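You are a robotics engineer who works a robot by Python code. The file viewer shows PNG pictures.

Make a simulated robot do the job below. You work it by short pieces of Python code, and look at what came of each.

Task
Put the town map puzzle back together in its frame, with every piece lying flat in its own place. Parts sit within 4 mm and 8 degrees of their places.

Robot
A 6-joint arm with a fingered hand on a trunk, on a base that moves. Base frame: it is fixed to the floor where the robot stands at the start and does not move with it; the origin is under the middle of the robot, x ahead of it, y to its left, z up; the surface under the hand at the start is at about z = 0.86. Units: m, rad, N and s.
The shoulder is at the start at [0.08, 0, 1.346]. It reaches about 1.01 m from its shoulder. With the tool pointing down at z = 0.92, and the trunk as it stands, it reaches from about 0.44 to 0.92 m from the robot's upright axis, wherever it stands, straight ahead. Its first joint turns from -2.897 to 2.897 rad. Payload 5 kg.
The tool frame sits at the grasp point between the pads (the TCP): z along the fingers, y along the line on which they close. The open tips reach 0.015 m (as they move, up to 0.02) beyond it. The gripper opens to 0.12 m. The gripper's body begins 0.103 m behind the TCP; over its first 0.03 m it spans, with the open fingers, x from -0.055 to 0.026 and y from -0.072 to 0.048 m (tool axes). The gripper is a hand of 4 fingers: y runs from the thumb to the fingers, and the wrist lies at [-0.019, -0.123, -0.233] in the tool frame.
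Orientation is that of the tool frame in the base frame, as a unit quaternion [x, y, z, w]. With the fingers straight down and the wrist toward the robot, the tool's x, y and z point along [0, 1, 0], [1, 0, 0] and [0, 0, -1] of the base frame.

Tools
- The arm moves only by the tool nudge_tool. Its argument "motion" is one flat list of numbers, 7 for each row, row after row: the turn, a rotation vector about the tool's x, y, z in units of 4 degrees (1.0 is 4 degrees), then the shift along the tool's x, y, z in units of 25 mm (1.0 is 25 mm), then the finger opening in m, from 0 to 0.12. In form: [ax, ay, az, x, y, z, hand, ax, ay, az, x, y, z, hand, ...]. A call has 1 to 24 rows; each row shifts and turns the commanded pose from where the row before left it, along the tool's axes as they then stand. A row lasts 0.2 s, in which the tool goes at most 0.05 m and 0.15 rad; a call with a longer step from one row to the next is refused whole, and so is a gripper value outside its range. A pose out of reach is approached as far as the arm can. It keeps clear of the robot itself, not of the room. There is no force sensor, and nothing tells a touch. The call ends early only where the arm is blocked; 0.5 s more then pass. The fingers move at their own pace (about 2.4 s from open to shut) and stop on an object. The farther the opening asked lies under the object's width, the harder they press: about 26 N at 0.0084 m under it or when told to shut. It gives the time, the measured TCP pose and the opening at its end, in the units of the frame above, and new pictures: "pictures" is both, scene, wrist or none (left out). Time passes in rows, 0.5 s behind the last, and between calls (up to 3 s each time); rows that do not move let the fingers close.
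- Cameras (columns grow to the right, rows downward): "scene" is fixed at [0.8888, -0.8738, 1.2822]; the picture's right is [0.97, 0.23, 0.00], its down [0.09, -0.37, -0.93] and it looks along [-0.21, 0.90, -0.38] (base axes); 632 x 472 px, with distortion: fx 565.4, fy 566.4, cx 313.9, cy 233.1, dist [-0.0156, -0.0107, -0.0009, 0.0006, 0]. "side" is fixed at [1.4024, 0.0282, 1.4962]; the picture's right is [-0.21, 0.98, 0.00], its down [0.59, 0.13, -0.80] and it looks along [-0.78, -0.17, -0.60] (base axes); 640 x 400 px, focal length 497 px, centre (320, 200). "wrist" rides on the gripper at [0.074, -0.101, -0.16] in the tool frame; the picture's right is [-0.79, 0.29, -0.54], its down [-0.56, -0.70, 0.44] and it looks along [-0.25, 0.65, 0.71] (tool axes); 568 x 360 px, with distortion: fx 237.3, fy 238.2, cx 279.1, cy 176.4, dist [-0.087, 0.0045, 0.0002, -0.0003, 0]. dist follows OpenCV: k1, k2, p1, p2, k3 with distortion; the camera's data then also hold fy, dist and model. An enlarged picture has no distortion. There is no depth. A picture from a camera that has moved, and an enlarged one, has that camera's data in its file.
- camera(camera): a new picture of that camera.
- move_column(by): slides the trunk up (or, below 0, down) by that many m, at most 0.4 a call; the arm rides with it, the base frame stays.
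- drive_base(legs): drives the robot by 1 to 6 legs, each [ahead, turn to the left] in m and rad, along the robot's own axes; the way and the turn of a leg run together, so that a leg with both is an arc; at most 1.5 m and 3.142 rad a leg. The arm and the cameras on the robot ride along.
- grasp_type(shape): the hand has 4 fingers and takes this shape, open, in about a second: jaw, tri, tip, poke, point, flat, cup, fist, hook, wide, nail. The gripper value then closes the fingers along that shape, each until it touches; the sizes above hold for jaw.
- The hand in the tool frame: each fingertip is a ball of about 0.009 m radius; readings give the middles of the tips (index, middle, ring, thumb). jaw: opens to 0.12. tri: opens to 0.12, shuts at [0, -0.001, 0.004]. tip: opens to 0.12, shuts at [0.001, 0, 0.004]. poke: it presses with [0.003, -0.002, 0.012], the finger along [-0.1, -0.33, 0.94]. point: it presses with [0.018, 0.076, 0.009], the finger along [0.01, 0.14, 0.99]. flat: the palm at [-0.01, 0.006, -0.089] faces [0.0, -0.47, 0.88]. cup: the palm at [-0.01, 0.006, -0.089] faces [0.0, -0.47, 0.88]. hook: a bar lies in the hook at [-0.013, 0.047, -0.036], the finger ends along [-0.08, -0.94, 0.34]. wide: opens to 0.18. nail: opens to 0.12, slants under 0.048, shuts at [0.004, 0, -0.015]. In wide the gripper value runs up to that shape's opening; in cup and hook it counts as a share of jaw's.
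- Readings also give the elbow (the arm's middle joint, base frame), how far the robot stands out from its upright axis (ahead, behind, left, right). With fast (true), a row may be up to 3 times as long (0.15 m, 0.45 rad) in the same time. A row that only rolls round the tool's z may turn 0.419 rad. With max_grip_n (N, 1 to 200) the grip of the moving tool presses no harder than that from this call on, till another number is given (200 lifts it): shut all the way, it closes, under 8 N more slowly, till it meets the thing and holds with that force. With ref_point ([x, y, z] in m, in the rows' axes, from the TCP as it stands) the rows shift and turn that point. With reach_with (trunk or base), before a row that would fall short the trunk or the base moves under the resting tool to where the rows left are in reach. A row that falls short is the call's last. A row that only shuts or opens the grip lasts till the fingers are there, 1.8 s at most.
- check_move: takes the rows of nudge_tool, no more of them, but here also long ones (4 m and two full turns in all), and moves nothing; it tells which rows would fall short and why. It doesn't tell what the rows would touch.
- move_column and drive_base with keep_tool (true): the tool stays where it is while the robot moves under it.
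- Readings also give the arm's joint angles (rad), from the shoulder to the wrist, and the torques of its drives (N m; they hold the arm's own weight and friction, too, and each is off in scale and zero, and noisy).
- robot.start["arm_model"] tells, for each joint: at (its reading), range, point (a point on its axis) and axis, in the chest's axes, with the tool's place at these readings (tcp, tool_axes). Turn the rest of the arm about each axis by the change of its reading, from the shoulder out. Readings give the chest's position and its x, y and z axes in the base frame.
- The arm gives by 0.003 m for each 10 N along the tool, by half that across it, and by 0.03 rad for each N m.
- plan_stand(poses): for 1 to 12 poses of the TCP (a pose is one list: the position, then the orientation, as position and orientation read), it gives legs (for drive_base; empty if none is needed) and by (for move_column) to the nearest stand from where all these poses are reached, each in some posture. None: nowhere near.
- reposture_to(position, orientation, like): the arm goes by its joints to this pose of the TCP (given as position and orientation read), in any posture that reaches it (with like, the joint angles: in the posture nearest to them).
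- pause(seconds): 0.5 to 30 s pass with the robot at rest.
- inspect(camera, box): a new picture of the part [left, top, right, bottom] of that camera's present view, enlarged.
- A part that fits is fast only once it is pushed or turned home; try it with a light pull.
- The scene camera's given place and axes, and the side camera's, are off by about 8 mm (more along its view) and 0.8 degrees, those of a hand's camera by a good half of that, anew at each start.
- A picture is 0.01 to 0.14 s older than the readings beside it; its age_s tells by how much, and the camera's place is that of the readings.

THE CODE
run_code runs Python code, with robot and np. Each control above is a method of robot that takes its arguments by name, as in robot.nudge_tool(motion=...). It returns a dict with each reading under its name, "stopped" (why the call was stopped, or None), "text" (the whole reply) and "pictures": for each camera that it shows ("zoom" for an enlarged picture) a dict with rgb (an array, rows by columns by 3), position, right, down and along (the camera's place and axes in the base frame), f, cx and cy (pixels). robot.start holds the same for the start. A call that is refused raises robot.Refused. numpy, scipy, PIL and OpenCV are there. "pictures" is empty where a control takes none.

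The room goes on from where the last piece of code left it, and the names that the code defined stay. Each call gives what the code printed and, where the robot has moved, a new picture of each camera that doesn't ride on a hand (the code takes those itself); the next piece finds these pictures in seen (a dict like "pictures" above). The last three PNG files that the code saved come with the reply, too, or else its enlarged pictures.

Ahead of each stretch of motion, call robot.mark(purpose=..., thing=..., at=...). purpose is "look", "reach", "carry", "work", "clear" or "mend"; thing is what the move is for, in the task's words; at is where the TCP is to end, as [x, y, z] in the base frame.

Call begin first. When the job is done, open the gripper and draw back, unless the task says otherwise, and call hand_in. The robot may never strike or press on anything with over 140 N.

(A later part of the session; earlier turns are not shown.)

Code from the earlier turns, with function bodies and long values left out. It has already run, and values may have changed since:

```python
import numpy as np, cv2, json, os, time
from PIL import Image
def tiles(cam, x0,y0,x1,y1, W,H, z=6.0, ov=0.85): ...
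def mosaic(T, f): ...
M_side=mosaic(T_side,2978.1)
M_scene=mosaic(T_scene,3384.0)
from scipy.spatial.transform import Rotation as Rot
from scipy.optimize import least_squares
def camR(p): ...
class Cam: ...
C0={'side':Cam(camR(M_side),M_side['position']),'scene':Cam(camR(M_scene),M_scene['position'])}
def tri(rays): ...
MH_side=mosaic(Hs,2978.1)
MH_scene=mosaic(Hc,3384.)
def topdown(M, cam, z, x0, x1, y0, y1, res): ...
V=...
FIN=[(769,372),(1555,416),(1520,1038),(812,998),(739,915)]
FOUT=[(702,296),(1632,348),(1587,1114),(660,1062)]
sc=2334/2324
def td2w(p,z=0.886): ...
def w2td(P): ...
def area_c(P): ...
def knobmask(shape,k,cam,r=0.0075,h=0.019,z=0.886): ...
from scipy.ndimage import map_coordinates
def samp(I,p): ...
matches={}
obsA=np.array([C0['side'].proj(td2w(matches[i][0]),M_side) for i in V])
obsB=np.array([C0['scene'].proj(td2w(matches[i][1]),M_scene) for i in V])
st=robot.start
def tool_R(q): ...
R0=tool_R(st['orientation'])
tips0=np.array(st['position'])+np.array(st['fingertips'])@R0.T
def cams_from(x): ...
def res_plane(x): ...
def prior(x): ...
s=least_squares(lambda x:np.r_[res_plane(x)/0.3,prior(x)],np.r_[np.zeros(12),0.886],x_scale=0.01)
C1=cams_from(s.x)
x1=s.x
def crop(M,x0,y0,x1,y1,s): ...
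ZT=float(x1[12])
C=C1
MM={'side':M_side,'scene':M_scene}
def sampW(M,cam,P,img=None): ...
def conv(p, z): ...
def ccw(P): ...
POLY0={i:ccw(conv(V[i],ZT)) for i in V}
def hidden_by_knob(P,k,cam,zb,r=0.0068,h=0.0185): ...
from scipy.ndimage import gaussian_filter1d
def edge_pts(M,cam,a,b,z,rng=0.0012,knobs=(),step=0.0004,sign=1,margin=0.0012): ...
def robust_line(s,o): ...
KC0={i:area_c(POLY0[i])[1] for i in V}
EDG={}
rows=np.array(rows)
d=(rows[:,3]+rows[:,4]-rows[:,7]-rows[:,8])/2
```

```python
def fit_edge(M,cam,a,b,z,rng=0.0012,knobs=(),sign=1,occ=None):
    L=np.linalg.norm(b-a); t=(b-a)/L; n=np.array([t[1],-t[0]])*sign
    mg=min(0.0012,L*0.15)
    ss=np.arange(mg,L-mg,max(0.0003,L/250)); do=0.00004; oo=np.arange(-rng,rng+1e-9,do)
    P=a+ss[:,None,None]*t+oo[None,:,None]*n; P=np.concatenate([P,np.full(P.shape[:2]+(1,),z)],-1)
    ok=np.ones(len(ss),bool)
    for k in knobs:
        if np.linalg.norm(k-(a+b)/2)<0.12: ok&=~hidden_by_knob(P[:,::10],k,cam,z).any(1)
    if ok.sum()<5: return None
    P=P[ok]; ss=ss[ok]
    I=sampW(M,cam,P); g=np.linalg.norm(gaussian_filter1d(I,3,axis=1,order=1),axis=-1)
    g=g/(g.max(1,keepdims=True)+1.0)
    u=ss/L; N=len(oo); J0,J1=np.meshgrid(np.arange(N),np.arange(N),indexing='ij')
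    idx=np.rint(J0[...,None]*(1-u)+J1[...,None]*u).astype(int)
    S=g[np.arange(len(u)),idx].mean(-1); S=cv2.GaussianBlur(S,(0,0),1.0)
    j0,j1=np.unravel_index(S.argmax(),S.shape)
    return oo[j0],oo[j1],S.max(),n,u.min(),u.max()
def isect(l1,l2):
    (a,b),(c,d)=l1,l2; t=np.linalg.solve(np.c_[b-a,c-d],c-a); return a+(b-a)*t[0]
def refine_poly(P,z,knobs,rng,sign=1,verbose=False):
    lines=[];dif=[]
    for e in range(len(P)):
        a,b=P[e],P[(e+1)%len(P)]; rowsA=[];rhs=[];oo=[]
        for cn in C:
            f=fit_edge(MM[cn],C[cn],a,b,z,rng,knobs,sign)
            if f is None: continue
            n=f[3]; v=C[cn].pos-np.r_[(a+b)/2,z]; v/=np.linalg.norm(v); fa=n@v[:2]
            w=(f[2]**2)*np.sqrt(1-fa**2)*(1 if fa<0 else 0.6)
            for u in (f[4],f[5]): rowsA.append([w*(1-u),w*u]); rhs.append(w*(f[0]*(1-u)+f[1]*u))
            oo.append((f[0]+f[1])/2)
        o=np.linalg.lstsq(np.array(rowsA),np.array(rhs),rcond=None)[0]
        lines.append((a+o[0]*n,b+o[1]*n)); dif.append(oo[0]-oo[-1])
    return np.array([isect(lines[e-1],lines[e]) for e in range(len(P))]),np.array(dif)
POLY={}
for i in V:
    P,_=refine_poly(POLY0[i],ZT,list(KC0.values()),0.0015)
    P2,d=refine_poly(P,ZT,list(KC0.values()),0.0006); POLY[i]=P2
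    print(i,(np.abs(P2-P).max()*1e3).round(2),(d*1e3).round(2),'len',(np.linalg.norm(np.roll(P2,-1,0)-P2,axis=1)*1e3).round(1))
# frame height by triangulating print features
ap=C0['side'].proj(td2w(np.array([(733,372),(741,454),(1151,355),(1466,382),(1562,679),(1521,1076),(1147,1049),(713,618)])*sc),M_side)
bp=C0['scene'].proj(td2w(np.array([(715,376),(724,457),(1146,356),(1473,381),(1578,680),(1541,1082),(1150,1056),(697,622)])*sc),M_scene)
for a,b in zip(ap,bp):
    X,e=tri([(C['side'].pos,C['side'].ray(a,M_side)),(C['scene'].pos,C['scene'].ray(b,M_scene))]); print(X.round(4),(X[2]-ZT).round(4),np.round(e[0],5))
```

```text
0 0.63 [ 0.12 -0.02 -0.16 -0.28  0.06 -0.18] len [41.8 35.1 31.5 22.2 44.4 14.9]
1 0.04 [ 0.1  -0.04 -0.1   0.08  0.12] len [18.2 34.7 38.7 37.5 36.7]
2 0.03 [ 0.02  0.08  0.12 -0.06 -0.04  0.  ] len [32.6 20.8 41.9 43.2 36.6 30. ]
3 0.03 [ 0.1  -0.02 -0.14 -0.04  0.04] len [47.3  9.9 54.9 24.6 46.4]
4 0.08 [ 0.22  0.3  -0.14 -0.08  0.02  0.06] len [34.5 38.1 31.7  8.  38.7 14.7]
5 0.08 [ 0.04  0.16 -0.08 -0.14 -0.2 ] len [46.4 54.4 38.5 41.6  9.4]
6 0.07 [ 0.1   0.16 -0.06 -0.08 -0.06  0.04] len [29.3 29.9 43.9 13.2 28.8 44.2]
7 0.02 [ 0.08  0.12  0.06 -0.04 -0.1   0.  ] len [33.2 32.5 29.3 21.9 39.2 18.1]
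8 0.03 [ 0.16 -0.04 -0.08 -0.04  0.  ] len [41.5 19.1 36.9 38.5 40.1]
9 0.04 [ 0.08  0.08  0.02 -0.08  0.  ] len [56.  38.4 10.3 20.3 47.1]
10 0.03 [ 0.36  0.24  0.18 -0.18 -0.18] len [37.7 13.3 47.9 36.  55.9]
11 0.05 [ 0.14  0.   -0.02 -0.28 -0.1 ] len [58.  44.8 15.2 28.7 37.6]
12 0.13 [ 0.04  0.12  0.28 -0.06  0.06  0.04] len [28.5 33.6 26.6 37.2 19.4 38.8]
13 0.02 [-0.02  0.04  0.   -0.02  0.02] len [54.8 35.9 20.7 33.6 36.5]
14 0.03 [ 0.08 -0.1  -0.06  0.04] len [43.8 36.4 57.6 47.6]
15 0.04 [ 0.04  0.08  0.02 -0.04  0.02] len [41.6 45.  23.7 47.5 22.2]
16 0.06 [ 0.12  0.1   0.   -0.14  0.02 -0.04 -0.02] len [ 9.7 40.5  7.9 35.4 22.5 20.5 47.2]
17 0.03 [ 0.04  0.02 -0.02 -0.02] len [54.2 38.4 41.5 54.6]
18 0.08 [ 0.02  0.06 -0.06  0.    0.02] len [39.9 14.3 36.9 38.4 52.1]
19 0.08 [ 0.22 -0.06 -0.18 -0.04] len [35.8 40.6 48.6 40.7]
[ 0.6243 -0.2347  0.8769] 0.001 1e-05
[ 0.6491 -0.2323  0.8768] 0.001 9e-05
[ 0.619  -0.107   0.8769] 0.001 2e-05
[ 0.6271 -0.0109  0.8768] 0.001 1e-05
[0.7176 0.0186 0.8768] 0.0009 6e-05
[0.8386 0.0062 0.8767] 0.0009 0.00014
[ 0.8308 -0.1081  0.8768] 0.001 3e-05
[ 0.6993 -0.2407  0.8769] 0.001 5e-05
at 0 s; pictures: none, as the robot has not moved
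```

```python
ZF=ZT+0.001
FI=ccw(conv(FIN,ZF)); FO=ccw(conv(FOUT,ZF))
for _ in range(2):
    FI,d=refine_poly(FI,ZF,[],0.001,sign=-1); print(FI.round(5),(d*1e3).round(2))
    FO,d=refine_poly(FO,ZF,[],0.001); print((d*1e3).round(2))
def desc(P):
    E=np.roll(P,-1,0)-P; return (np.linalg.norm(E,axis=1)*1e3).round(2),np.degrees(np.arctan2(E[:,1],E[:,0])).round(2)
print(desc(FI),desc(FO),FO.round(4))
# vertical profile of walls
def wall(cn,a,b,z0,z1):
    ss=np.linspace(0.15,0.85,60); zz=np.arange(z0,z1,0.00005)
    P=np.zeros((60,len(zz),3)); P[...,:2]=(a+(b-a)*ss[:,None])[:,None]; P[...,2]=zz
    I=sampW(MM[cn],C[cn],P).mean(0); g=np.linalg.norm(gaussian_filter1d(I,2,axis=0,order=1),axis=-1)
    from scipy.signal import find_peaks
    pk,_=find_peaks(g,height=g.max()*0.08); return [(round((zz[j]-ZT)*1e3,2),round(float(g[j]),1)) for j in pk]
for e in range(5):
    a,b=FI[e],FI[(e+1)%5]; n=-np.array([(b-a)[1],-(b-a)[0]])
    for cn in C:
        v=C[cn].pos[:2]-(a+b)/2
        if n@v/np.linalg.norm(n)/np.linalg.norm(v)>0.7: print('in',cn,wall(cn,a,b,ZT-0.012,ZT+0.003))
for i in (5,11,13,2,4):
  P=POLY[i]
  for e in range(len(P)):
    a,b=P[e],P[(e+1)%len(P)]; n=np.array([(b-a)[1],-(b-a)[0]])
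    for cn in C:
        v=C[cn].pos[:2]-(a+b)/2
        if n@v/np.linalg.norm(n)/np.linalg.norm(v)>0.9: print(i,cn,wall(cn,a,b,ZT-0.012,ZT+0.003))
print(sum(area_c(POLY[i])[0] for i in V),area_c(FI)[0],sum(desc(POLY[i])[0].sum() for i in V))
```

```text
[[ 0.7901  -0.23298]
 [ 0.81543 -0.21032]
 [ 0.82732  0.00597]
 [ 0.6371   0.01632]
 [ 0.62402 -0.22389]] [-0.1  -0.12  0.    0.08  0.04]
[ 0.32 -0.1   0.08 -0.04]
[[ 0.79016 -0.23296]
 [ 0.81543 -0.21031]
 [ 0.82732  0.00596]
 [ 0.63709  0.01633]
 [ 0.62403 -0.2239 ]] [-0.1  -0.12 -0.02  0.08  0.04]
[ 0.3  -0.14  0.08 -0.02]
(array([ 33.94, 216.59, 190.51, 240.58, 166.37]), array([ 41.87,  86.85, 176.88, -93.11,  -3.12])) (array([284.16, 234.06, 284.23, 234.15]), array([ 86.89, 176.83, -93.13,  -3.15])) [[ 0.8348 -0.2573]
 [ 0.8502  0.0264]
 [ 0.6165  0.0394]
 [ 0.601  -0.2444]]
in scene [(np.float64(-5.85), 1.0), (np.float64(-4.5), 9.5), (np.float64(-3.5), 5.2), (np.float64(-0.6), 1.1), (np.float64(0.85), 11.1), (np.float64(1.6), 1.7), (np.float64(2.6), 2.5)]
in side [(np.float64(-4.5), 2.1), (np.float64(-3.85), 21.6), (np.float64(-3.25), 4.5), (np.float64(0.95), 17.6), (np.float64(1.7), 2.7)]
5 scene [(np.float64(-11.8), 7.9), (np.float64(-7.2), 12.9), (np.float64(-6.55), 3.7), (np.float64(-0.95), 3.6), (np.float64(-0.5), 12.1), (np.float64(0.05), 27.8)]
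11 side [(np.float64(-8.9), 3.0), (np.float64(-7.55), 2.0), (np.float64(-6.8), 1.7), (np.float64(-1.4), 4.8), (np.float64(-0.85), 1.7), (np.float64(-0.15), 19.3), (np.float64(0.5), 2.0)]
11 scene [(np.float64(-11.7), 2.8), (np.float64(-8.8), 4.8), (np.float64(-7.25), 4.3), (np.float64(-1.85), 3.1), (np.float64(-1.05), 3.6), (np.float64(-0.6), 1.9), (np.float64(-0.05), 18.5), (np.float64(0.5), 2.9), (np.float64(0.75), 2.5), (np.float64(1.25), 1.8)]
13 side [(np.float64(-8.65), 2.8), (np.float64(-7.45), 2.1), (np.float64(-6.65), 2.8), (np.float64(-1.2), 8.2), (np.float64(-0.65), 6.1), (np.float64(-0.05), 13.4), (np.float64(0.85), 1.1)]
13 scene [(np.float64(-8.85), 5.8), (np.float64(-7.2), 4.1), (np.float64(-1.0), 3.7), (np.float64(-0.55), 5.0), (np.float64(-0.0), 21.5), (np.float64(0.55), 3.0), (np.float64(2.45), 3.2)]
2 scene [(np.float64(-11.3), 3.7), (np.float64(-7.2), 10.0), (np.float64(-6.55), 3.3), (np.float64(-1.0), 3.5), (np.float64(-0.5), 12.7), (np.float64(-0.0), 32.6)]
2 side [(np.float64(-7.6), 4.4), (np.float64(-6.75), 8.6), (np.float64(-1.15), 8.6), (np.float64(-0.65), 18.1), (np.float64(-0.1), 26.9)]
4 side [(np.float64(-9.45), 1.3), (np.float64(-8.5), 2.6), (np.float64(-7.4), 3.6), (np.float64(-6.6), 7.8), (np.float64(-1.2), 3.6), (np.float64(-0.35), 11.8), (np.float64(1.75), 1.4)]
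0.043345078834750174 0.045528840037913576 3637.49
at 0 s; pictures: none, as the robot has not moved
```

```python
def offset(P,d):
    L=[]
    for e in range(len(P)):
        a,b=P[e],P[(e+1)%len(P)]; t=(b-a)/np.linalg.norm(b-a); n=np.array([t[1],-t[0]]); L.append((a+n*d,b+n*d))
    return np.array([isect(L[e-1],L[e]) for e in range(len(P))])
CELL={i:offset(POLY[i],0.0006) for i in V}
KC={i:area_c(CELL[i])[1] for i in V}
def R2(a): return np.array([[np.cos(a),-np.sin(a)],[np.sin(a),np.cos(a)]])
# textures, local axes = vision axes at the start, origin at knob
TR=0.00015; TN=561
gx=(np.arange(TN)-TN//2)*TR; GX,GY=np.meshgrid(gx,gx,indexing='ij')
TEX={}
for i in V:
    P=np.stack([GX+KC[i][0],GY+KC[i][1],np.full_like(GX,ZT)],-1)
    m=np.zeros((TN,TN),np.uint8); cv2.fillPoly(m,[(((POLY[i]-KC[i])[:,::-1]/TR+TN//2)*16).round().astype(np.int32)],1,shift=4)
    d={}
    for cn in C:
        I=sampW(MM[cn],C[cn],P); hid=np.zeros((TN,TN),bool)
        for j in V:
            if np.linalg.norm(KC[j]-KC[i])<0.1: hid|=hidden_by_knob(P,KC[j],C[cn],ZT,r=0.0066,h=0.0185)
        d[cn]=(I,(m>0)&~hid)
    TEX[i]=dict(d=d,mask=m>0)
    (Ia,ma),(Ib,mb)=d['side'],d['scene']; both=ma&mb
    co=np.linalg.lstsq(np.c_[Ib[both],np.ones(both.sum())],Ia[both],rcond=None)[0]; Ib2=Ib@co[:3]+co[3]
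    I=np.where(ma[...,None],Ia,Ib2); valid=ma|mb
    I[~valid]=(200,150,80); TEX[i]['rgb']=I.astype(np.float32); TEX[i]['valid']=valid
def texs(i,p): # p local
    q=(np.asarray(p)/TR+TN//2); return samp(TEX[i]['rgb'],q[...,::-1])
def ecol(i,e):
    P=CELL[i]-KC[i]; a,b=P[e],P[(e+1)%len(P)]; t=(b-a)/np.linalg.norm(b-a); n=np.array([t[1],-t[0]])
    u=np.linspace(0.08,0.92,40)[:,None]; return texs(i,a+(b-a)*u-n*0.0013)
EL={(i,e):np.linalg.norm(CELL[i][(e+1)%len(CELL[i])]-CELL[i][e]) for i in V for e in range(len(CELL[i]))}
EC={k:ecol(*k) for k in EL}
def nrm(c): return c
cand=[]
for a in EL:
    for b in EL:
        if a[0]<b[0] and abs(EL[a]-EL[b])<0.0009:
            ca,cb=EC[a],EC[b][::-1]; g=(ca.mean()/cb.mean()); g=np.clip(g,0.8,1.25) if 18 in(a[0],b[0]) or 16 in (a[0],b[0]) else 1
            cand.append((np.abs(ca-cb*g).mean(),abs(EL[a]-EL[b])*1e3,EL[a]*1e3,a,b))
cand.sort()
for c in cand[:75]: print('%.1f %.2f %.1f'%c[:3],c[3],c[4])
```

```text
4.2 0.10 47.4 (3, 4) (5, 0)
4.6 0.06 10.6 (3, 1) (9, 2)
6.9 0.04 48.4 (9, 4) (15, 3)
8.7 0.25 20.9 (9, 3) (16, 5)
10.0 0.25 45.2 (0, 4) (6, 5)
10.9 0.80 39.1 (4, 1) (7, 4)
11.2 0.13 30.0 (6, 0) (7, 2)
11.8 0.23 41.2 (8, 4) (16, 1)
13.7 0.01 36.8 (13, 1) (19, 0)
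13.9 0.18 8.6 (4, 3) (16, 2)
14.2 0.28 32.2 (0, 2) (4, 2)
14.7 0.02 23.0 (15, 4) (16, 4)
14.8 0.13 30.6 (2, 5) (6, 1)
14.8 0.07 42.4 (5, 3) (8, 0)
15.0 0.24 22.8 (0, 3) (7, 3)
15.6 0.06 42.5 (0, 0) (15, 0)
15.8 0.10 37.6 (1, 4) (13, 4)
16.1 0.19 15.6 (0, 5) (11, 2)
16.1 0.26 34.0 (7, 0) (13, 3)
17.6 0.10 21.4 (2, 1) (13, 2)
18.6 0.69 42.6 (2, 2) (19, 3)
18.6 0.01 55.6 (3, 2) (17, 0)
19.0 0.51 37.6 (8, 2) (10, 3)
20.6 0.04 39.4 (9, 1) (17, 1)
21.0 0.32 10.0 (5, 4) (16, 0)
21.2 0.52 38.0 (12, 3) (13, 4)
21.7 0.24 48.7 (10, 2) (14, 3)
22.3 0.10 45.9 (11, 1) (15, 1)
22.8 0.43 59.5 (11, 0) (14, 2)
24.5 0.26 37.4 (2, 4) (10, 3)
24.5 0.30 39.2 (4, 4) (8, 3)
25.0 0.23 13.7 (6, 3) (10, 1)
25.2 0.09 39.5 (5, 2) (12, 5)
25.4 0.02 38.6 (10, 0) (11, 4)
26.7 0.16 42.5 (0, 0) (2, 2)
26.8 0.25 29.6 (6, 4) (11, 3)
27.1 0.87 41.0 (16, 1) (19, 1)
27.2 0.32 44.5 (6, 2) (14, 0)
27.8 0.09 37.4 (2, 4) (14, 1)
30.1 0.03 19.9 (8, 1) (12, 4)
31.0 0.10 42.6 (2, 2) (15, 0)
31.1 0.47 39.9 (7, 4) (9, 1)
31.2 0.07 42.5 (0, 0) (17, 2)
31.9 0.04 55.6 (3, 2) (5, 1)
32.0 0.15 33.2 (2, 0) (7, 1)
32.1 0.15 18.9 (1, 0) (7, 5)
32.3 0.33 29.6 (6, 4) (7, 2)
32.6 0.04 29.3 (11, 3) (12, 0)
33.2 0.85 36.8 (13, 1) (16, 3)
33.7 0.83 33.2 (2, 0) (7, 0)
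33.9 0.58 38.6 (11, 4) (12, 3)
33.9 0.34 39.5 (5, 2) (7, 4)
35.2 0.72 30.0 (6, 0) (11, 3)
35.3 0.61 57.6 (9, 0) (10, 4)
35.6 0.34 37.1 (10, 3) (14, 1)
35.8 0.70 39.8 (1, 2) (4, 1)
35.9 0.17 48.2 (3, 0) (9, 4)
36.0 0.86 36.0 (16, 3) (19, 0)
36.0 0.13 48.2 (3, 0) (15, 3)
36.0 0.30 48.2 (3, 0) (16, 6)
36.1 0.13 44.9 (6, 5) (14, 0)
36.1 0.18 39.2 (4, 4) (9, 1)
36.3 0.72 41.2 (8, 4) (19, 3)
36.4 0.59 42.5 (15, 0) (19, 3)
36.5 0.38 55.7 (5, 1) (17, 3)
37.4 0.25 37.4 (2, 4) (8, 2)
37.4 0.33 39.1 (4, 1) (9, 1)
37.4 0.05 35.9 (0, 1) (16, 3)
37.5 0.16 39.5 (8, 3) (17, 1)
37.7 0.88 38.5 (1, 3) (18, 2)
38.4 0.60 42.5 (17, 2) (19, 3)
38.4 0.53 42.5 (0, 0) (19, 3)
38.5 0.37 45.2 (0, 4) (14, 0)
38.5 0.46 39.1 (4, 1) (5, 2)
38.6 0.15 37.4 (2, 4) (13, 4)
at 0 s; pictures: none, as the robot has not moved
```

```python
LC={i:CELL[i]-KC[i] for i in V}; LP={i:POLY[i]-KC[i] for i in V}
def tf(P,pose): return P@R2(pose[2]).T+pose[:2]
def edge(P,e): return P[e],P[(e+1)%len(P)]
def mate(pa,a,b):
    p,q=edge(tf(LC[a[0]],pa),a[1]); r,s=edge(LC[b[0]],b[1])
    ang=np.arctan2(*(p-q)[::-1])-np.arctan2(*(s-r)[::-1]); t=(p+q)/2-R2(ang)@((r+s)/2); return np.r_[t,ang]
def sep(P,Q):
    best=-1e9
    for X,Y in ((P,Q),(Q,P)):
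        E=np.roll(X,-1,0)-X; N=np.c_[E[:,1],-E[:,0]]; N/=np.linalg.norm(N,axis=1)[:,None]
        best=max(best,((Y@N.T).min(0)-(X*N).sum(1)).max())
    return best
pose={3:np.zeros(3)}
while len(pose)<20:
    opts=[]
    for c in cand[:110]:
        for a,b in ((c[3],c[4]),(c[4],c[3])):
            if a[0] in pose and b[0] not in pose:
                pb=mate(pose[a[0]],a,b); Q=tf(LC[b[0]],pb)
                if min(sep(Q,tf(LC[j],pose[j])) for j in pose)>-0.0015:
                    nm=0
                    for j in pose:
                        Pj=tf(LC[j],pose[j])
                        for e in range(len(Pj)):
                            for f in range(len(Q)):
                                p,q=edge(Pj,e); r,s_=edge(Q,f)
                                if np.linalg.norm(p-s_)<0.002 and np.linalg.norm(q-r)<0.002: nm+=1
                    opts.append((c[0]-15*nm,nm,a,b,pb))
    if not opts: print('stuck',set(V)-set(pose)); break
    o=min(opts,key=lambda o:o[0]); pose[o[3][0]]=o[4]; print(o[1:4],round(o[0],1))
PAIRS=[]
for i in pose:
  for j in pose:
    if i<j:
        P,Q=tf(LC[i],pose[i]),tf(LC[j],pose[j])
        for e in range(len(P)):
            for f in range(len(Q)):
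                p,q=edge(P,e); r,s_=edge(Q,f)
                if np.linalg.norm(p-s_)<0.003 and np.linalg.norm(q-r)<0.003: PAIRS.append(((i,e),(j,f)))
print(len(PAIRS))
allp=np.concatenate([tf(LC[i],pose[i]) for i in pose]); print(cv2.minAreaRect((allp*1000).astype(np.float32)))
def render(poses,x0,x1,y0,y1,res,bg=None,label=True):
    xs=np.arange(x0,x1,res); ys=np.arange(y0,y1,res); X,Y=np.meshgrid(xs,ys,indexing='ij')
    img=np.zeros(X.shape+(3,),np.uint8) if bg is None else bg.copy()
    for i,p in poses.items():
        l=(np.stack([X,Y],-1)-p[:2])@R2(p[2]); q=(l/TR+TN//2).astype(np.float32)
        I=cv2.remap(TEX[i]['rgb'],q[...,1],q[...,0],cv2.INTER_LINEAR); m=cv2.remap(TEX[i]['mask'].astype(np.float32),q[...,1],q[...,0],cv2.INTER_LINEAR)>0.5
        img[m]=np.clip(I[m],0,255)
        if label: cv2.putText(img,str(i),(int((p[1]-y0)/res)-18,int((p[0]-x0)/res)+10),0,0.9,(0,0,0),2)
    return img
mn,mx=allp.min(0)-0.01,allp.max(0)+0.01
Image.fromarray(render(pose,mn[0],mx[0],mn[1],mx[1],0.00025)).save('a.png')
```

```text
(1, (3, 4), (5, 0)) -10.8
(1, (3, 1), (9, 2)) -10.4
(3, (9, 3), (16, 5)) -36.3
(2, (9, 4), (15, 3)) -23.1
(2, (16, 1), (8, 4)) -18.2
(2, (16, 2), (4, 3)) -16.1
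(3, (15, 0), (0, 0)) -29.4
(2, (4, 1), (7, 4)) -19.1
(2, (0, 4), (6, 5)) -20.0
(3, (0, 5), (11, 2)) -28.9
(2, (3, 2), (17, 0)) -11.4
(2, (6, 3), (10, 1)) -5.0
(2, (10, 2), (14, 3)) -8.3
(2, (6, 1), (2, 5)) -15.2
(2, (5, 2), (12, 5)) -4.8
(1, (7, 0), (13, 3)) 1.1
(3, (13, 4), (1, 4)) -29.2
(1, (13, 1), (19, 0)) -1.3
(1, (1, 3), (18, 2)) 22.7
39
((89.75471496582031, -56.83441925048828), (241.07403564453125, 244.45516967773438), 0.005712070502340794)
at 0 s; pictures: a.png
```

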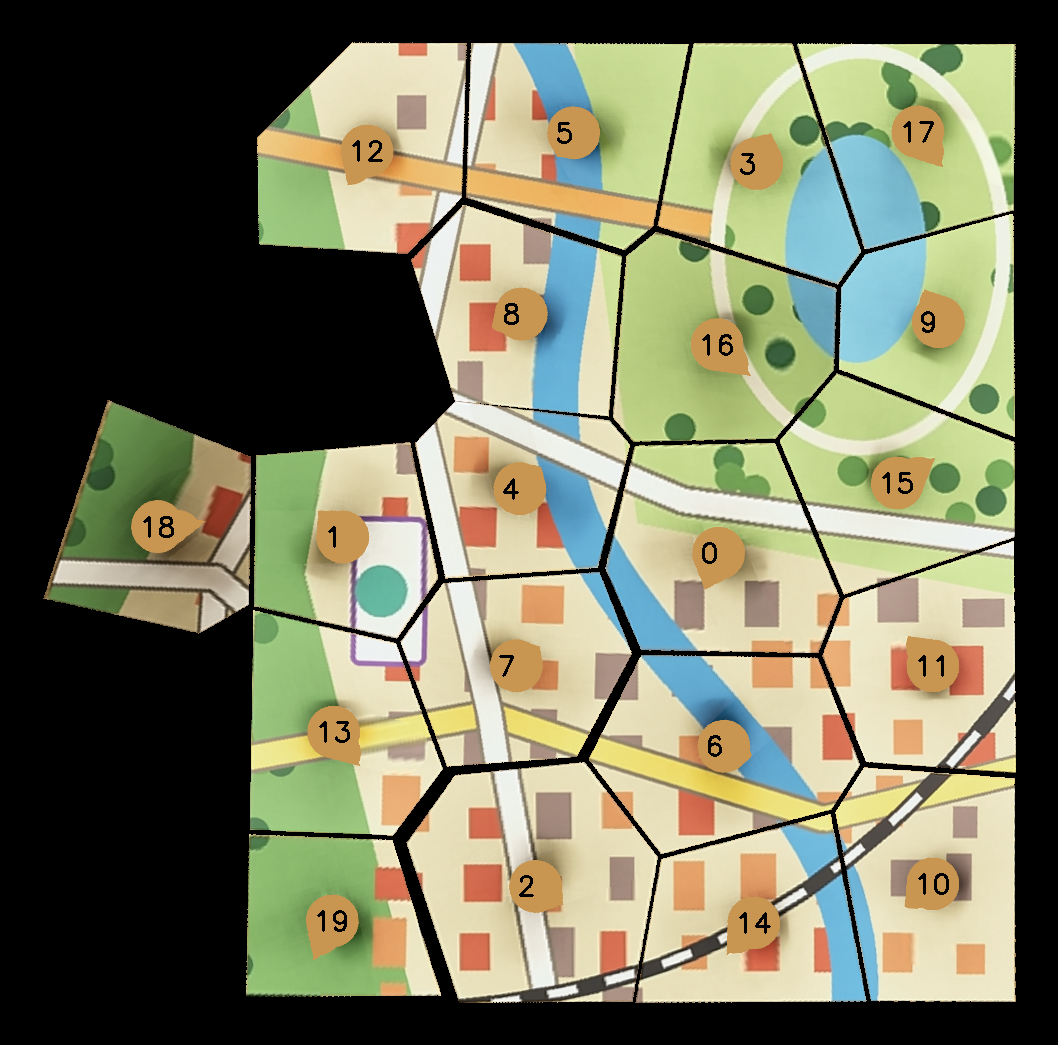

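```python
pose[18]=mate(pose[1],(1,2),(18,0))
# into the frame: corner piece 17 at FI[4]
Q=tf(LC[17],pose[17]); corner=Q[np.argmin(np.linalg.norm(Q-np.array([mn[0],mx[1]]),axis=1))]
# layout +x(down) -> frame +y ; layout -y -> frame +x
ang=np.radians(86.87); 
G={i:np.r_[R2(ang)@(pose[i][:2]-corner)+FI[4],pose[i][2]+ang] for i in pose}
def find_pairs(G):
    PA=[];FR=[]
    for i in G:
        P=tf(LC[i],G[i])
        for e in range(len(P)):
            p,q=edge(P,e); hit=False
            for j in G:
                if j==i: continue
                Q=tf(LC[j],G[j])
                for f in range(len(Q)):
                    r,s_=edge(Q,f)
                    if np.linalg.norm(p-s_)<0.0045 and np.linalg.norm(q-r)<0.0045:
                        hit=True
                        if i<j: PA.append(((i,e),(j,f)))
            for f in range(5):
                a,b=edge(FI,f); t=(b-a)/np.linalg.norm(b-a); n=np.array([t[1],-t[0]])
                if abs((p-a)@n)<0.004 and abs((q-a)@n)<0.004: FR.append(((i,e),f)); hit=True
            if not hit: print('unmatched',i,e)
    return PA,FR
PAIRS,FRP=find_pairs(G); print(len(PAIRS),len(FRP))
def nrmv(a,b): t=(b-a)/np.linalg.norm(b-a); return np.array([t[1],-t[0]])
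def gaps(G,LP=LP):
    W={i:tf(LP[i],G[i]) for i in G}; g=[];gf=[]
    for (i,e),(j,f) in PAIRS:
        p,q=edge(W[i],e); r,s_=edge(W[j],f); n=nrmv(p,q); g.append([(s_-p)@n,(r-q)@n])
    for (i,e),f in FRP:
        p,q=edge(W[i],e); a,b=edge(FI,f); n=nrmv(a,b); gf.append([(a-p)@n,(a-q)@n])
    return np.array(g),np.array(gf)
def resG(x):
    Gx={i:x[3*i:3*i+3] for i in V}; g,gf=gaps(Gx); return np.r_[(g-x[60]).ravel(),(gf-x[61]).ravel(),(x[61]-x[60]/2)*0.3]*1e3
s=least_squares(resG,np.r_[np.concatenate([G[i] for i in range(20)]),0.0012,0.0006],loss='soft_l1',f_scale=0.15,x_scale=0.001)
G={i:s.x[3*i:3*i+3].copy() for i in V}; print(s.x[60:]*1e3)
g,gf=gaps(G)
for p,gg in zip(PAIRS,g): print(p,(gg*1e3).round(2),end='; ')
print()
for p,gg in zip(FRP,gf): print(p,(gg*1e3).round(2),end='; ')
print()
for i in V:
    G[i][2]=(G[i][2]+np.pi)%(2*np.pi)-np.pi; print(i,KC[i].round(4),'->',G[i][:2].round(4),np.degrees(G[i][2]).round(1))
bg=topdown(M_side,C['side'],ZF,0.59,0.86,-0.27,0.05,0.00022)
Image.fromarray(render(G,0.59,0.86,-0.27,0.05,0.00022,bg)).save('a.png')
```

```text
43 19
[1.09628271 0.78553841]
((3, 0), (16, 6)) [1.03 1.06]; ((3, 1), (9, 2)) [1.07 1.14]; ((3, 2), (17, 0)) [1.1 1. ]; ((3, 4), (5, 0)) [1.07 1.09]; ((5, 2), (12, 5)) [1.08 1.19]; ((5, 3), (8, 0)) [1.05 1.1 ]; ((5, 4), (16, 0)) [1.13 1.24]; ((9, 1), (17, 1)) [1.05 1.11]; ((9, 3), (16, 5)) [1.1  1.11]; ((9, 4), (15, 3)) [1.11 1.07]; ((15, 4), (16, 4)) [1.07 1.11]; ((8, 1), (12, 4)) [1.13 1.26]; ((8, 2), (18, 2)) [0.98 0.74]; ((8, 4), (16, 1)) [1.08 1.01]; ((4, 1), (7, 4)) [1.17 1.1 ]; ((4, 3), (16, 2)) [0.98 1.16]; ((4, 4), (8, 3)) [1.22 1.15]; ((4, 5), (18, 1)) [1.12 0.94]; ((0, 0), (15, 0)) [1.11 1.06]; ((0, 1), (16, 3)) [1.15 1.08]; ((0, 2), (4, 2)) [0.99 1.14]; ((0, 3), (7, 3)) [1.05 1.15]; ((0, 4), (6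, 5)) [1.15 1.06]; ((0, 5), (11, 2)) [1.06 1.12]; ((7, 0), (13, 3)) [1.1  1.16]; ((6, 0), (7, 2)) [1.18 1.1 ]; ((6, 2), (14, 0)) [1.08 1.09]; ((6, 3), (10, 1)) [1.14 1.14]; ((6, 4), (11, 3)) [1.35 1.07]; ((11, 1), (15, 1)) [1.05 1.12]; ((10, 0), (11, 4)) [0.84 1.17]; ((10, 2), (14, 3)) [1.03 1.1 ]; ((2, 0), (7, 1)) [1.11 1.11]; ((2, 1), (13, 2)) [1.03 1.13]; ((2, 2), (19, 3)) [1.13 1.13]; ((2, 4), (14, 1)) [1.1  1.04]; ((2, 5), (6, 1)) [1.2  1.13]; ((12, 3), (18, 3)) [1.11 1.03]; ((13, 1), (19, 0)) [0.98 1.18]; ((1, 0), (7, 5)) [0.95 1.35]; ((1, 1), (4, 0)) [1.65 0.89]; ((1, 2), (18, 0)) [0.95 1.16]; ((1, 4), (13, 4)) [1.1  1.02]; 
((3, 3), 4) [0.71 0.8 ]; ((5, 1), 4) [0.85 0.79]; ((9, 0), 3) [0.8  0.79]; ((15, 2), 3) [0.8  0.75]; ((11, 0), 3) [0.82 0.82]; ((17, 2), 3) [0.84 0.59]; ((17, 3), 4) [0.7 0.8]; ((10, 3), 2) [0.92 0.63]; ((10, 4), 3) [0.8  0.78]; ((14, 2), 2) [0.75 0.78]; ((2, 3), 2) [0.82 0.83]; ((12, 0), 4) [0.77 0.75]; ((12, 1), 0) [0.87 0.87]; ((12, 2), 1) [0.72 1.07]; ((13, 0), 1) [0.83 0.76]; ((1, 3), 1) [0.79 0.84]; ((19, 1), 1) [0.97 0.73]; ((19, 2), 2) [0.33 1.25]; ((18, 4), 1) [0.08 0.09]; 
0 [ 0.5942 -0.3534] -> [ 0.7055 -0.1003] -96.2
1 [ 0.673  -0.3296] -> [ 0.7982 -0.1079] 151.9
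2 [ 0.7538 -0.3751] -> [ 0.756  -0.0199] -14.9
3 [ 0.7554 -0.3007] -> [ 0.6906 -0.1968] 87.0
4 [ 0.8377 -0.365 ] -> [ 0.7538 -0.1187] 68.5
5 [ 0.9127 -0.3722] -> [ 0.7358 -0.2068] -101.9
6 [ 0.92  -0.305] -> [ 0.7069 -0.0521] 5.0
7 [ 0.9256 -0.2295] -> [ 0.7562 -0.0745] 70.2
8 [ 0.9147 -0.1196] -> [ 0.7512 -0.163 ] -120.4
9 [ 0.9062 -0.0256] -> [ 0.6475 -0.1548] 153.3
10 [0.9287 0.0385] -> [ 0.6567 -0.0149] -95.5
11 [0.9263 0.1078] -> [ 0.6538 -0.069 ] 179.3
12 [0.8479 0.0879] -> [ 0.7876 -0.205 ] -73.3
13 [0.8578 0.1622] -> [ 0.8024 -0.0594] -2.0
14 [0.7776 0.0972] -> [ 0.7018 -0.0077] -87.8
15 [0.7873 0.1787] -> [ 0.66   -0.1153] 80.0
16 [0.7145 0.1594] -> [ 0.7029 -0.1524] -0.4
17 [0.691 0.077] -> [ 0.6501 -0.2025] -16.0
18 [0.6085 0.1375] -> [ 0.7968 -0.1549] 62.1
19 [ 0.5742 -0.064 ] -> [ 0.8043 -0.0124] -86.2
at 0 s; pictures: a.png
```

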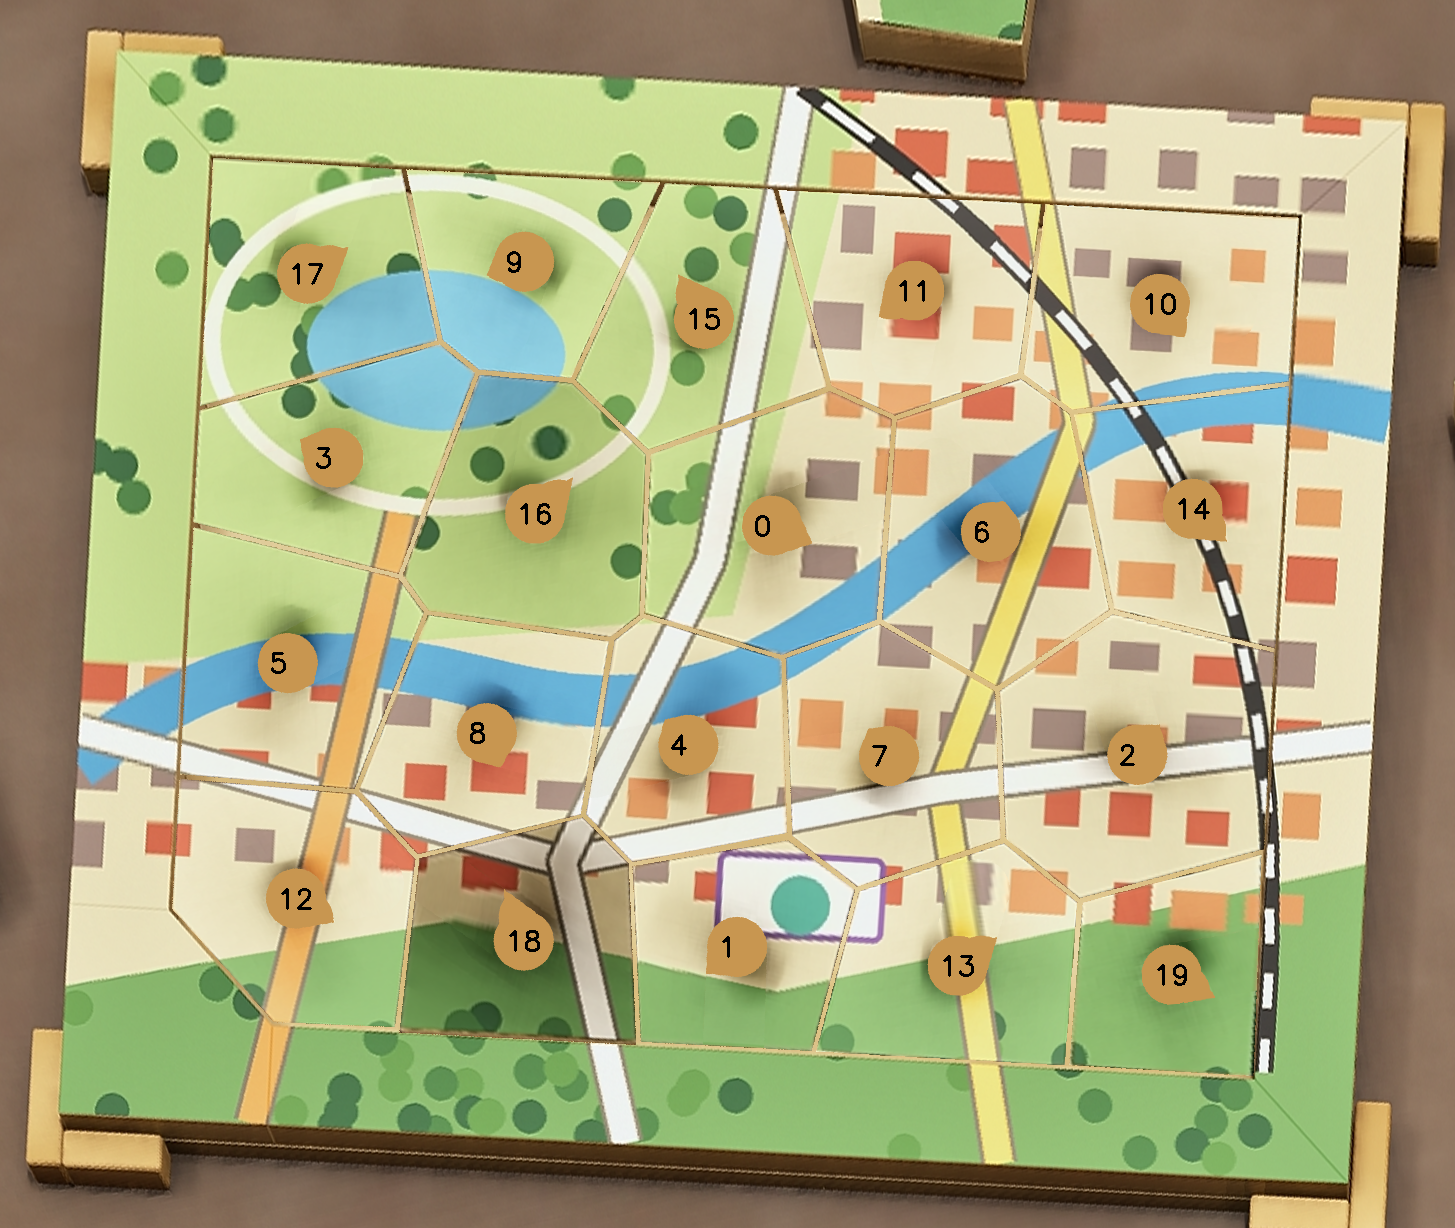

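```python
am=st['arm_model']; q0=np.array(am['at']); JR=np.array(am['range']); JP=np.array(am['point']); JA=np.array(am['axis'])
JI=[0,1,3,4,5,6]
TA=np.array(am['tool_axes']).T; U,_,Vt=np.linalg.svd(TA); TA=U@Vt
def rod(a,t):
    K=np.array([[0,-a[2],a[1]],[a[2],0,-a[0]],[-a[1],a[0],0]]); return np.eye(3)+np.sin(t)*K+(1-np.cos(t))*K@K
JAn={j:JA[j]/np.linalg.norm(JA[j]) for j in JI}
def fk(q,chest):
    R=np.eye(3); t=np.zeros(3); pts=[];axs=[]
    for j in JI:
        pts.append(R@JP[j]+t+chest); axs.append(R@JAn[j])
        Rj=rod(JAn[j],q[j]-q0[j]); t=t+R@(JP[j]-Rj@JP[j]); R=R@Rj
    return R@np.array(am['tcp'])+t+chest,R@TA,np.array(pts),np.array(axs)
def ik(p,Rt,q,chest,n=40):
    q=q.copy()
    for it in range(n):
        pp,RR,pts,axs=fk(q,chest); e=np.r_[p-pp,Rot.from_matrix(Rt@RR.T).as_rotvec()*0.3]
        J=np.r_[np.cross(axs,pp-pts).T,axs.T*0.3]
        if np.linalg.norm(e)<1e-5: break
        dq=J.T@np.linalg.solve(J@J.T+1e-5*np.eye(6),e); dq*=min(1,0.3/np.abs(dq).max()); q[JI]+=dq
    return q,np.linalg.norm(e),pts,np.linalg.svd(J)[1][-1]
RD=np.array([[0,1,0],[1,0,0],[0,0,-1.]])
def Ryaw(psi): return Rot.from_rotvec([0,0,psi]).as_matrix()@RD
chest0=np.array(st['chest position'])
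def margin(q): return min(min(q[j]-JR[j,0],JR[j,1]-q[j]) for j in JI)
def yaw_range(p,chest,verbose=False):
    q,e,pts,sv=ik(p,Ryaw(0),q0,chest,100)
    if e>1e-3: return None
    out=[]
    for sg in (-1,1):
        qq=q.copy(); last=None
        for d in range(0,200,5):
            qq,e,pts,sv=ik(p,Ryaw(np.radians(d*sg)),qq,chest)
            if verbose and d%20==0: print(d*sg,qq.round(2),round(e,4),pts[2].round(2),round(sv,3))
            if e>1e-3 or margin(qq)<0.03: break
            last=d*sg
        out.append(last)
    return out
print(yaw_range(np.array([0.72,-0.1,0.895]),chest0,True))
for dz in (0.1,0,-0.1,-0.2):
    print(dz,[ (i,yaw_range(np.r_[KC[i],0.895],chest0+[0,0,dz]),yaw_range(np.r_[G[i][:2],0.895],chest0+[0,0,dz])) for i in (0,1,5,8,9,11,13,19)])
```

```text
0 [ 0.23  0.45  0.    1.62  0.14 -1.44 -0.2 ] 0.0 [ 0.29 -0.05  1.  ] 0.169
-20 [ 0.15  0.44  0.    1.65 -0.12 -1.45  0.18] 0.0 [ 0.29 -0.03  0.99] 0.175
-40 [ 0.07  0.46  0.    1.6  -0.36 -1.52  0.55] 0.0 [ 0.3  -0.01  1.  ] 0.17
-60 [ 0.01  0.53  0.    1.49 -0.55 -1.65  0.89] 0.0 [ 0.32 -0.    1.01] 0.155
-80 [-0.03  0.62  0.    1.32 -0.66 -1.79  1.23] 0.0 [0.35 0.01 1.04] 0.133
-100 [-0.04  0.74  0.    1.1  -0.68 -1.92  1.57] 0.0 [0.38 0.01 1.07] 0.105
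0 [ 0.23  0.45  0.    1.62  0.14 -1.44 -0.2 ] 0.0 [ 0.29 -0.05  1.  ] 0.169
20 [ 0.29  0.51  0.    1.52  0.37 -1.5  -0.57] 0.0 [ 0.3  -0.07  1.01] 0.157
40 [ 0.33  0.6   0.    1.37  0.54 -1.59 -0.91] 0.0 [ 0.33 -0.09  1.03] 0.138
60 [ 0.35  0.72  0.    1.15  0.64 -1.71 -1.25] 0.0 [ 0.36 -0.1   1.07] 0.112
80 [ 0.34  0.86  0.    0.87  0.66 -1.8  -1.6 ] 0.0 [ 0.4  -0.11  1.11] 0.079
100 [ 0.31  1.08  0.    0.43  0.58 -1.8  -2.01] 0.0 [ 0.44 -0.12  1.19] 0.025
[-110, 100]
0.1 [(0, [-155, 65], [-125, 85]), (1, [-120, 45], [-80, 45]), (5, None, [-105, 55]), (8, None, [-100, 55]), (9, None, [-155, 110]), (11, None, [-120, 125]), (13, [-15, 25], [-75, 50]), (19, [-100, 90], [-75, 55])]
0 [(0, [-125, 90], [-105, 110]), (1, [-140, 65], [-95, 60]), (5, None, [-125, 70]), (8, None, [-120, 75]), (9, [-35, 15], [-95, 75]), (11, None, [-85, 80]), (13, [-45, 50], [-95, 65]), (19, [-75, 65], [-90, 70])]
-0.1 [(0, [-100, 40], [-75, 70]), (1, [-110, 75], [-110, 75]), (5, None, [-105, 85]), (8, [-50, 15], [-100, 85]), (9, [-55, 30], [-70, 45]), (11, [-25, 20], [-60, 55]), (13, [-55, 60], [-105, 75]), (19, [-40, 25], [-100, 80])]
-0.2 [(0, [-55, 5], [-40, 35]), (1, [-85, 40], [-90, 75]), (5, None, [-75, 60]), (8, [-55, 20], [-75, 70]), (9, [-60, 35], [None, None]), (11, [-30, 30], [None, None]), (13, [-60, 65], [-85, 80]), (19, [None, None], [-80, 85])]
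at 0 s; pictures: none, as the robot has not moved
```

```python
rs=np.arange(0.36,0.98,0.02); hs=np.arange(0.26,0.68,0.02)  # radius from shoulder axis, shoulder-chest height over TCP
def yr(r,h):
    chest=np.array([-0.08,0,h]); p=np.array([r,0,0.])
    q,e,pts,sv=ik(p,Ryaw(0),np.array([0.1,0.45,0,1.62,0.14,-1.44,-0.2]),chest,100)
    if e>1e-3 or margin(q)<0.06 or sv<0.05: return (np.nan,np.nan,np.nan)
    out=[]; ez=9
    for sg in (-1,1):
        qq=q.copy(); last=0
        for d in range(4,200,4):
            qq,e,pts,sv=ik(p,Ryaw(np.radians(d*sg)),qq,chest,12)
            if e>1e-3 or margin(qq)<0.06 or sv<0.05: break
            last=d*sg; ez=min(ez,pts[2][2])
        out.append(last)
    return out+[ez]
t=time.time()
YT=np.array([[yr(r,h) for h in hs] for r in rs]); print(time.time()-t)
print('     ',' '.join('%9.2f'%h for h in hs[::2]))
for a,r in enumerate(rs): print('%.2f'%r,' '.join('%4.0f/%4.0f'%tuple(YT[a,b,:2]) for b in range(0,len(hs),2)))
print('elbow z over tcp'); print(YT[::3,::2,2].round(2))
```

```text
55.79340720176697
           0.26      0.30      0.34      0.38      0.42      0.46      0.50      0.54      0.58      0.62      0.66
0.36  nan/ nan  nan/ nan  nan/ nan  nan/ nan  nan/ nan  -52/  52  -64/  64  -72/  72  -80/  84  -92/  96 -104/ 108
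0.38  nan/ nan  nan/ nan  nan/ nan  nan/ nan  -44/  40  -56/  52  -64/  64  -72/  76  -84/  84  -92/  96 -104/ 112
0.40  nan/ nan  nan/ nan  nan/ nan    0/  20  -44/  44  -56/  56  -68/  68  -76/  76  -84/  88  -96/ 100 -108/ 116
0.42  nan/ nan  nan/ nan  nan/ nan  -24/  24  -44/  44  -56/  60  -68/  68  -76/  80  -88/  92  -96/ 104 -112/ 120
0.44  nan/ nan  nan/ nan  nan/ nan  -28/  28  -48/  48  -60/  60  -68/  72  -80/  80  -88/  92 -100/ 108 -116/ 128
0.46  nan/ nan  nan/ nan  nan/ nan  -32/  32  -48/  52  -60/  64  -72/  76  -80/  84  -92/  96 -100/ 112 -120/ 144
0.48  nan/ nan  nan/ nan  nan/ nan  -36/  40  -52/  56  -64/  68  -72/  76  -84/  88  -92/ 100 -104/ 120 -132/ 148
0.50  nan/ nan  nan/ nan  -12/  12  -40/  44  -56/  56  -64/  68  -76/  80  -84/  92  -96/ 104 -112/ 132 -144/ 128
0.52  nan/ nan  nan/ nan  -20/  28  -44/  48  -56/  60  -68/  72  -80/  84  -88/  96 -100/ 112 -120/ 132 -132/ 112
0.54  nan/ nan  nan/ nan  -32/  36  -48/  52  -60/  64  -72/  76  -80/  88  -92/ 104 -104/ 136 -136/ 116 -120/ 100
0.56  nan/ nan  nan/ nan  -36/  44  -52/  60  -64/  72  -76/  80  -84/  92  -96/ 112 -116/ 120 -124/ 104 -108/  92
0.58  nan/ nan  -20/  28  -44/  52  -56/  64  -68/  76  -80/  88  -88/ 100 -104/ 120 -124/ 108 -112/  96 -100/  80
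0.60  nan/ nan  -32/  40  -48/  56  -60/  68  -72/  80  -84/  96  -92/ 116 -124/ 108 -112/  96 -104/  84  -92/  72
0.62  -12/  24  -40/  52  -56/  64  -68/  76  -76/  88  -88/ 112 -104/ 104 -112/  96 -104/  88  -92/  76  -80/  64
0.64  -28/  44  -48/  60  -60/  72  -72/  84  -84/ 108  -96/ 104 -112/  96 -104/  88  -96/  76  -84/  68  -72/  56
0.66  -40/  56  -56/  68  -68/  84  -76/ 104  -88/  96 -108/  92 -104/  84  -96/  76  -88/  68  -76/  56  -64/  44
0.68  -52/  68  -64/  84  -76/  96  -84/  92 -104/  88 -100/  84  -92/  76  -88/  68  -76/  60  -68/  48  -52/  36
0.70  -60/  88  -72/  88  -84/  88 -100/  84  -96/  80  -92/  72  -84/  68  -76/  60  -68/  48  -56/  40  -40/  24
0.72  -72/  80  -84/  80  -96/  76  -92/  72  -88/  68  -84/  64  -76/  56  -68/  48  -60/  40  -44/  28  -24/   8
0.74  -88/  72  -88/  72  -84/  68  -84/  64  -80/  60  -72/  56  -68/  48  -60/  40  -48/  28  -32/  12  nan/ nan
0.76  -80/  64  -80/  60  -76/  60  -72/  56  -68/  52  -64/  44  -56/  40  -48/  28  -32/  16  nan/ nan  nan/ nan
0.78  -72/  52  -68/  52  -68/  48  -64/  48  -60/  40  -52/  36  -44/  28  -32/  16  nan/ nan  nan/ nan  nan/ nan
0.80  -60/  44  -60/  40  -56/  40  -52/  36  -48/  32  -40/  24  -32/  12  nan/ nan  nan/ nan  nan/ nan  nan/ nan
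0.82  -52/  32  -48/  32  -48/  28  -40/  24  -36/  16  -24/   4  nan/ nan  nan/ nan  nan/ nan  nan/ nan  nan/ nan
0.84  -36/  20  -36/  16  -32/  12  -24/   8  nan/ nan  nan/ nan  nan/ nan  nan/ nan  nan/ nan  nan/ nan  nan/ nan
0.86  nan/ nan  nan/ nan  nan/ nan  nan/ nan  nan/ nan  nan/ nan  nan/ nan  nan/ nan  nan/ nan  nan/ nan  nan/ nan
0.88  nan/ nan  nan/ nan  nan/ nan  nan/ nan  nan/ nan  nan/ nan  nan/ nan  nan/ nan  nan/ nan  nan/ nan  nan/ nan
0.90  nan/ nan  nan/ nan  nan/ nan  nan/ nan  nan/ nan  nan/ nan  nan/ nan  nan/ nan  nan/ nan  nan/ nan  nan/ nan
0.92  nan/ nan  nan/ nan  nan/ nan  nan/ nan  nan/ nan  nan/ nan  nan/ nan  nan/ nan  nan/ nan  nan/ nan  nan/ nan
0.94  nan/ nan  nan/ nan  nan/ nan  nan/ nan  nan/ nan  nan/ nan  nan/ nan  nan/ nan  nan/ nan  nan/ nan  nan/ nan
0.96  nan/ nan  nan/ nan  nan/ nan  nan/ nan  nan/ nan  nan/ nan  nan/ nan  nan/ nan  nan/ nan  nan/ nan  nan/ nan
elbow z over tcp
[[  nan   nan   nan   nan   nan  0.05  0.09  0.13  0.17  0.21  0.25]
 [  nan   nan   nan -0.02  0.01  0.05  0.09  0.13  0.17  0.21  0.25]
 [  nan   nan   nan -0.01  0.02  0.06  0.09  0.13  0.17  0.21  0.25]
 [  nan   nan -0.02  0.    0.03  0.07  0.1   0.14  0.18  0.22  0.26]
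 [  nan -0.02 -0.    0.03  0.05  0.09  0.12  0.16  0.19  0.23  0.27]
 [-0.02  0.    0.03  0.05  0.08  0.11  0.15  0.18  0.22  0.26  0.3 ]
 [ 0.02  0.04  0.06  0.09  0.12  0.15  0.18  0.22  0.26  0.31  0.36]
 [ 0.06  0.08  0.11  0.14  0.17  0.2   0.24  0.28   nan   nan   nan]
 [ 0.13  0.16  0.18  0.21   nan   nan   nan   nan   nan   nan   nan]
 [  nan   nan   nan   nan   nan   nan   nan   nan   nan   nan   nan]
 [  nan   nan   nan   nan   nan   nan   nan   nan   nan   nan   nan]]
at 0 s; pictures: none, as the robot has not moved
```

```python
from scipy.interpolate import RegularGridInterpolator as RGI
Ylo=RGI((rs,hs),YT[...,0],bounds_error=False); Yhi=RGI((rs,hs),YT[...,1],bounds_error=False)
def rng_at(xy,sh,h):
    d=xy-sh; r=np.linalg.norm(d); az=np.degrees(np.arctan2(d[1],d[0]))
    v=np.array([[Ylo([r,hh])[0],Yhi([r,hh])[0]] for hh in (h,h-0.012)])
    return az+v[:,0].max(),az+v[:,1].min()
def slack(i,sh,h1,h2):
    a=rng_at(KC[i],sh,h1); b=rng_at(G[i][:2],sh,h2); best=(-999,None,None)
    if np.isnan(a+b).any(): return best
    for D in np.degrees(G[i][2])+np.array([-360,0,360]):
        lo=max(a[0],b[0]-D); hi=min(a[1],b[1]-D)
        if hi-lo>best[0]: best=(hi-lo,(lo,hi),D)
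    return best
for bx in (0.12,0.15):
  for by in (-0.2,-0.1,0,0.1):
    for h in (0.46,0.5,0.54,0.58):
        sl=[slack(i,np.array([bx+0.08,by]),h,h)[0] for i in range(20)]
        print(bx,by,h,' '.join('%4.0f'%v for v in sl))
```

```text
0.12 -0.2 0.46   -8   28  109   60  132   13  109  106   17  -23    3  -78   96  117   86   51  124  115   61   56
0.12 -0.2 0.5   12   52  132   82  148   13  110  111   19  -18    9  -75  101  105   86   54  151  138   87   85
0.12 -0.2 0.54   34   57  168  103  156   17  110  111   21  -17    5 -999  109   87   90   57  168  156   99   97
0.12 -0.2 0.58   54   58  176  133  157   16   91   93   28  -14 -999 -999  109   61   89   60  175  178   97  101
0.12 -0.1 0.46   -5   31  124   65  124    1   98   93   21  -20   18  -65  118  157   81   48  109  109   53   41
0.12 -0.1 0.5   17   57  137   87  128    6  103  101   24  -16   22  -58  120  144  103   72  131  130   80   66
0.12 -0.1 0.54   37   69  139  114  137    5   90  102   26  -15   22  -60  131  128  106   74  154  151   89   97
0.12 -0.1 0.58   59   67  149  141  125 -999   64   80   33  -11   19  -63  129  109  107   78  188  173   88  100
0.12 0 0.46    9   43  112   79  104  -14   86   81   23  -19   27  -48  133  174   70   33  106  109   60   35
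0.12 0 0.5   31   66  114  107  111 -999   69   85   25  -16   30  -44  140  170   96   57  126  132   76   58
0.12 0 0.54   53   74  116  122  104 -999 -999   75   30  -13   31  -44  144  158  120   88  149  151   77   90
0.12 0 0.58   82   83  125  132   82 -999 -999 -999   40  -10   31  -45  127  138  121   90  176  175   79   97
0.12 0.1 0.46   38   65   90   97   77 -999 -999   63   21  -19   33  -37  153  185   71   32  111  120   62   36
0.12 0.1 0.5   64   79   92  101   59 -999 -999   48   26  -15   35  -36  147  187   93   55  133  143   65   60
0.12 0.1 0.54   74   66   96  116 -999 -999 -999 -999   37  -14   36  -35  131  171  124   82  159  165   66   91
0.12 0.1 0.58   73   48   88  104 -999 -999 -999 -999   19   -6   36  -33  113  155  128  108  181  191   64   93
0.15 -0.2 0.46  -18   14   95   52  114   18  114  113   27  -14   15  -65  106  143   85   56  112  109   44   46
0.15 -0.2 0.5    3   37  117   72  142   24  121  117   30  -11   18  -61  109  128   96   62  133  128   67   69
0.15 -0.2 0.54   23   66  141   95  159   25  122  123   33   -7   19  -61  111  112   97   65  163  151   94  100
0.15 -0.2 0.58   45   72  178  116  170   25  118  120   32   -6   17 -999  119   94   99   66  175  170  110  109
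0.15 -0.1 0.46  -12   16  105   55  125   11  108  103   32  -12   26  -53  127  155   67   32   99  100   37 -999
0.15 -0.1 0.5    9   40  129   77  138   13  109  107   35   -9   31  -49  130  168   87   58  118  122   59 -999
0.15 -0.1 0.54   26   66  150   98  141   15  110  110   37   -2   32  -49  133  156  117   80  141  140   87 -999
0.15 -0.1 0.58   48   83  147  127  149   14  100  110   38   -4   33  -48  141  136  117   83  165  162  101 -999
0.15 0 0.46    0   27  120   66  111   -1   96   88   32  -12   36  -38  136  156   60   21   93  100   42 -999
0.15 0 0.5   21   49  121   89  115    0   99   95   36   -7   43  -32  146  179   82   44  116  122   67 -999
0.15 0 0.54   40   81  124  119  120   -1   83   99   39   -3   44  -31  156  184  106   68  135  142   91 -999
0.15 0 0.58   66   88  122  131  109 -999   56   85   40   -3   42  -32  156  165  135   96  159  163   88 -999
0.15 0.1 0.46   24   49   94   94   87 -999   64   71   29  -13   41  -27  145  157   62   20  100  110   62   25
0.15 0.1 0.5   47   76   97  108   90 -999 -999   75   32  -10   48  -20  166  189   82   41  121  134   73   48
0.15 0.1 0.54   77   91  101  115   69 -999 -999   62   38   -4   49  -20  157  199  106   63  143  152   73   75
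0.15 0.1 0.58   77   71  100  128 -999 -999 -999 -999   48   -3   48  -21  141  180  138   91  175  177   77  100
at 0 s; pictures: none, as the robot has not moved
```

```python
r=robot.inspect(camera='scene',box=[0,300,230,472]); p=r['pictures']['zoom']
im=(255*(p['rgb']/255.)**0.6).astype(np.uint8)
for x in np.arange(0.1,0.55,0.1):
    for y in np.arange(-0.4,0.8,0.1):
        u,v=C['scene'].proj(np.array([x,y,0.25]),p)
        if 0<u<632 and 0<v<472: cv2.circle(im,(int(u),int(v)),2,(255,0,0),-1); cv2.putText(im,'%.1f,%.1f'%(x,y),(int(u),int(v)),0,0.35,(255,255,0))
Image.fromarray(im).save('a.png')
print(robot.plan_stand(poses=[[0.915,-0.372,0.895,0.707,0.707,0,0],[0.926,0.108,0.895,0.707,0.707,0,0]])['text'])
```

```text
legs: [[0.225, 0.0]]
by: -0.2
at 0 s; pictures: scene, side, a.png
```

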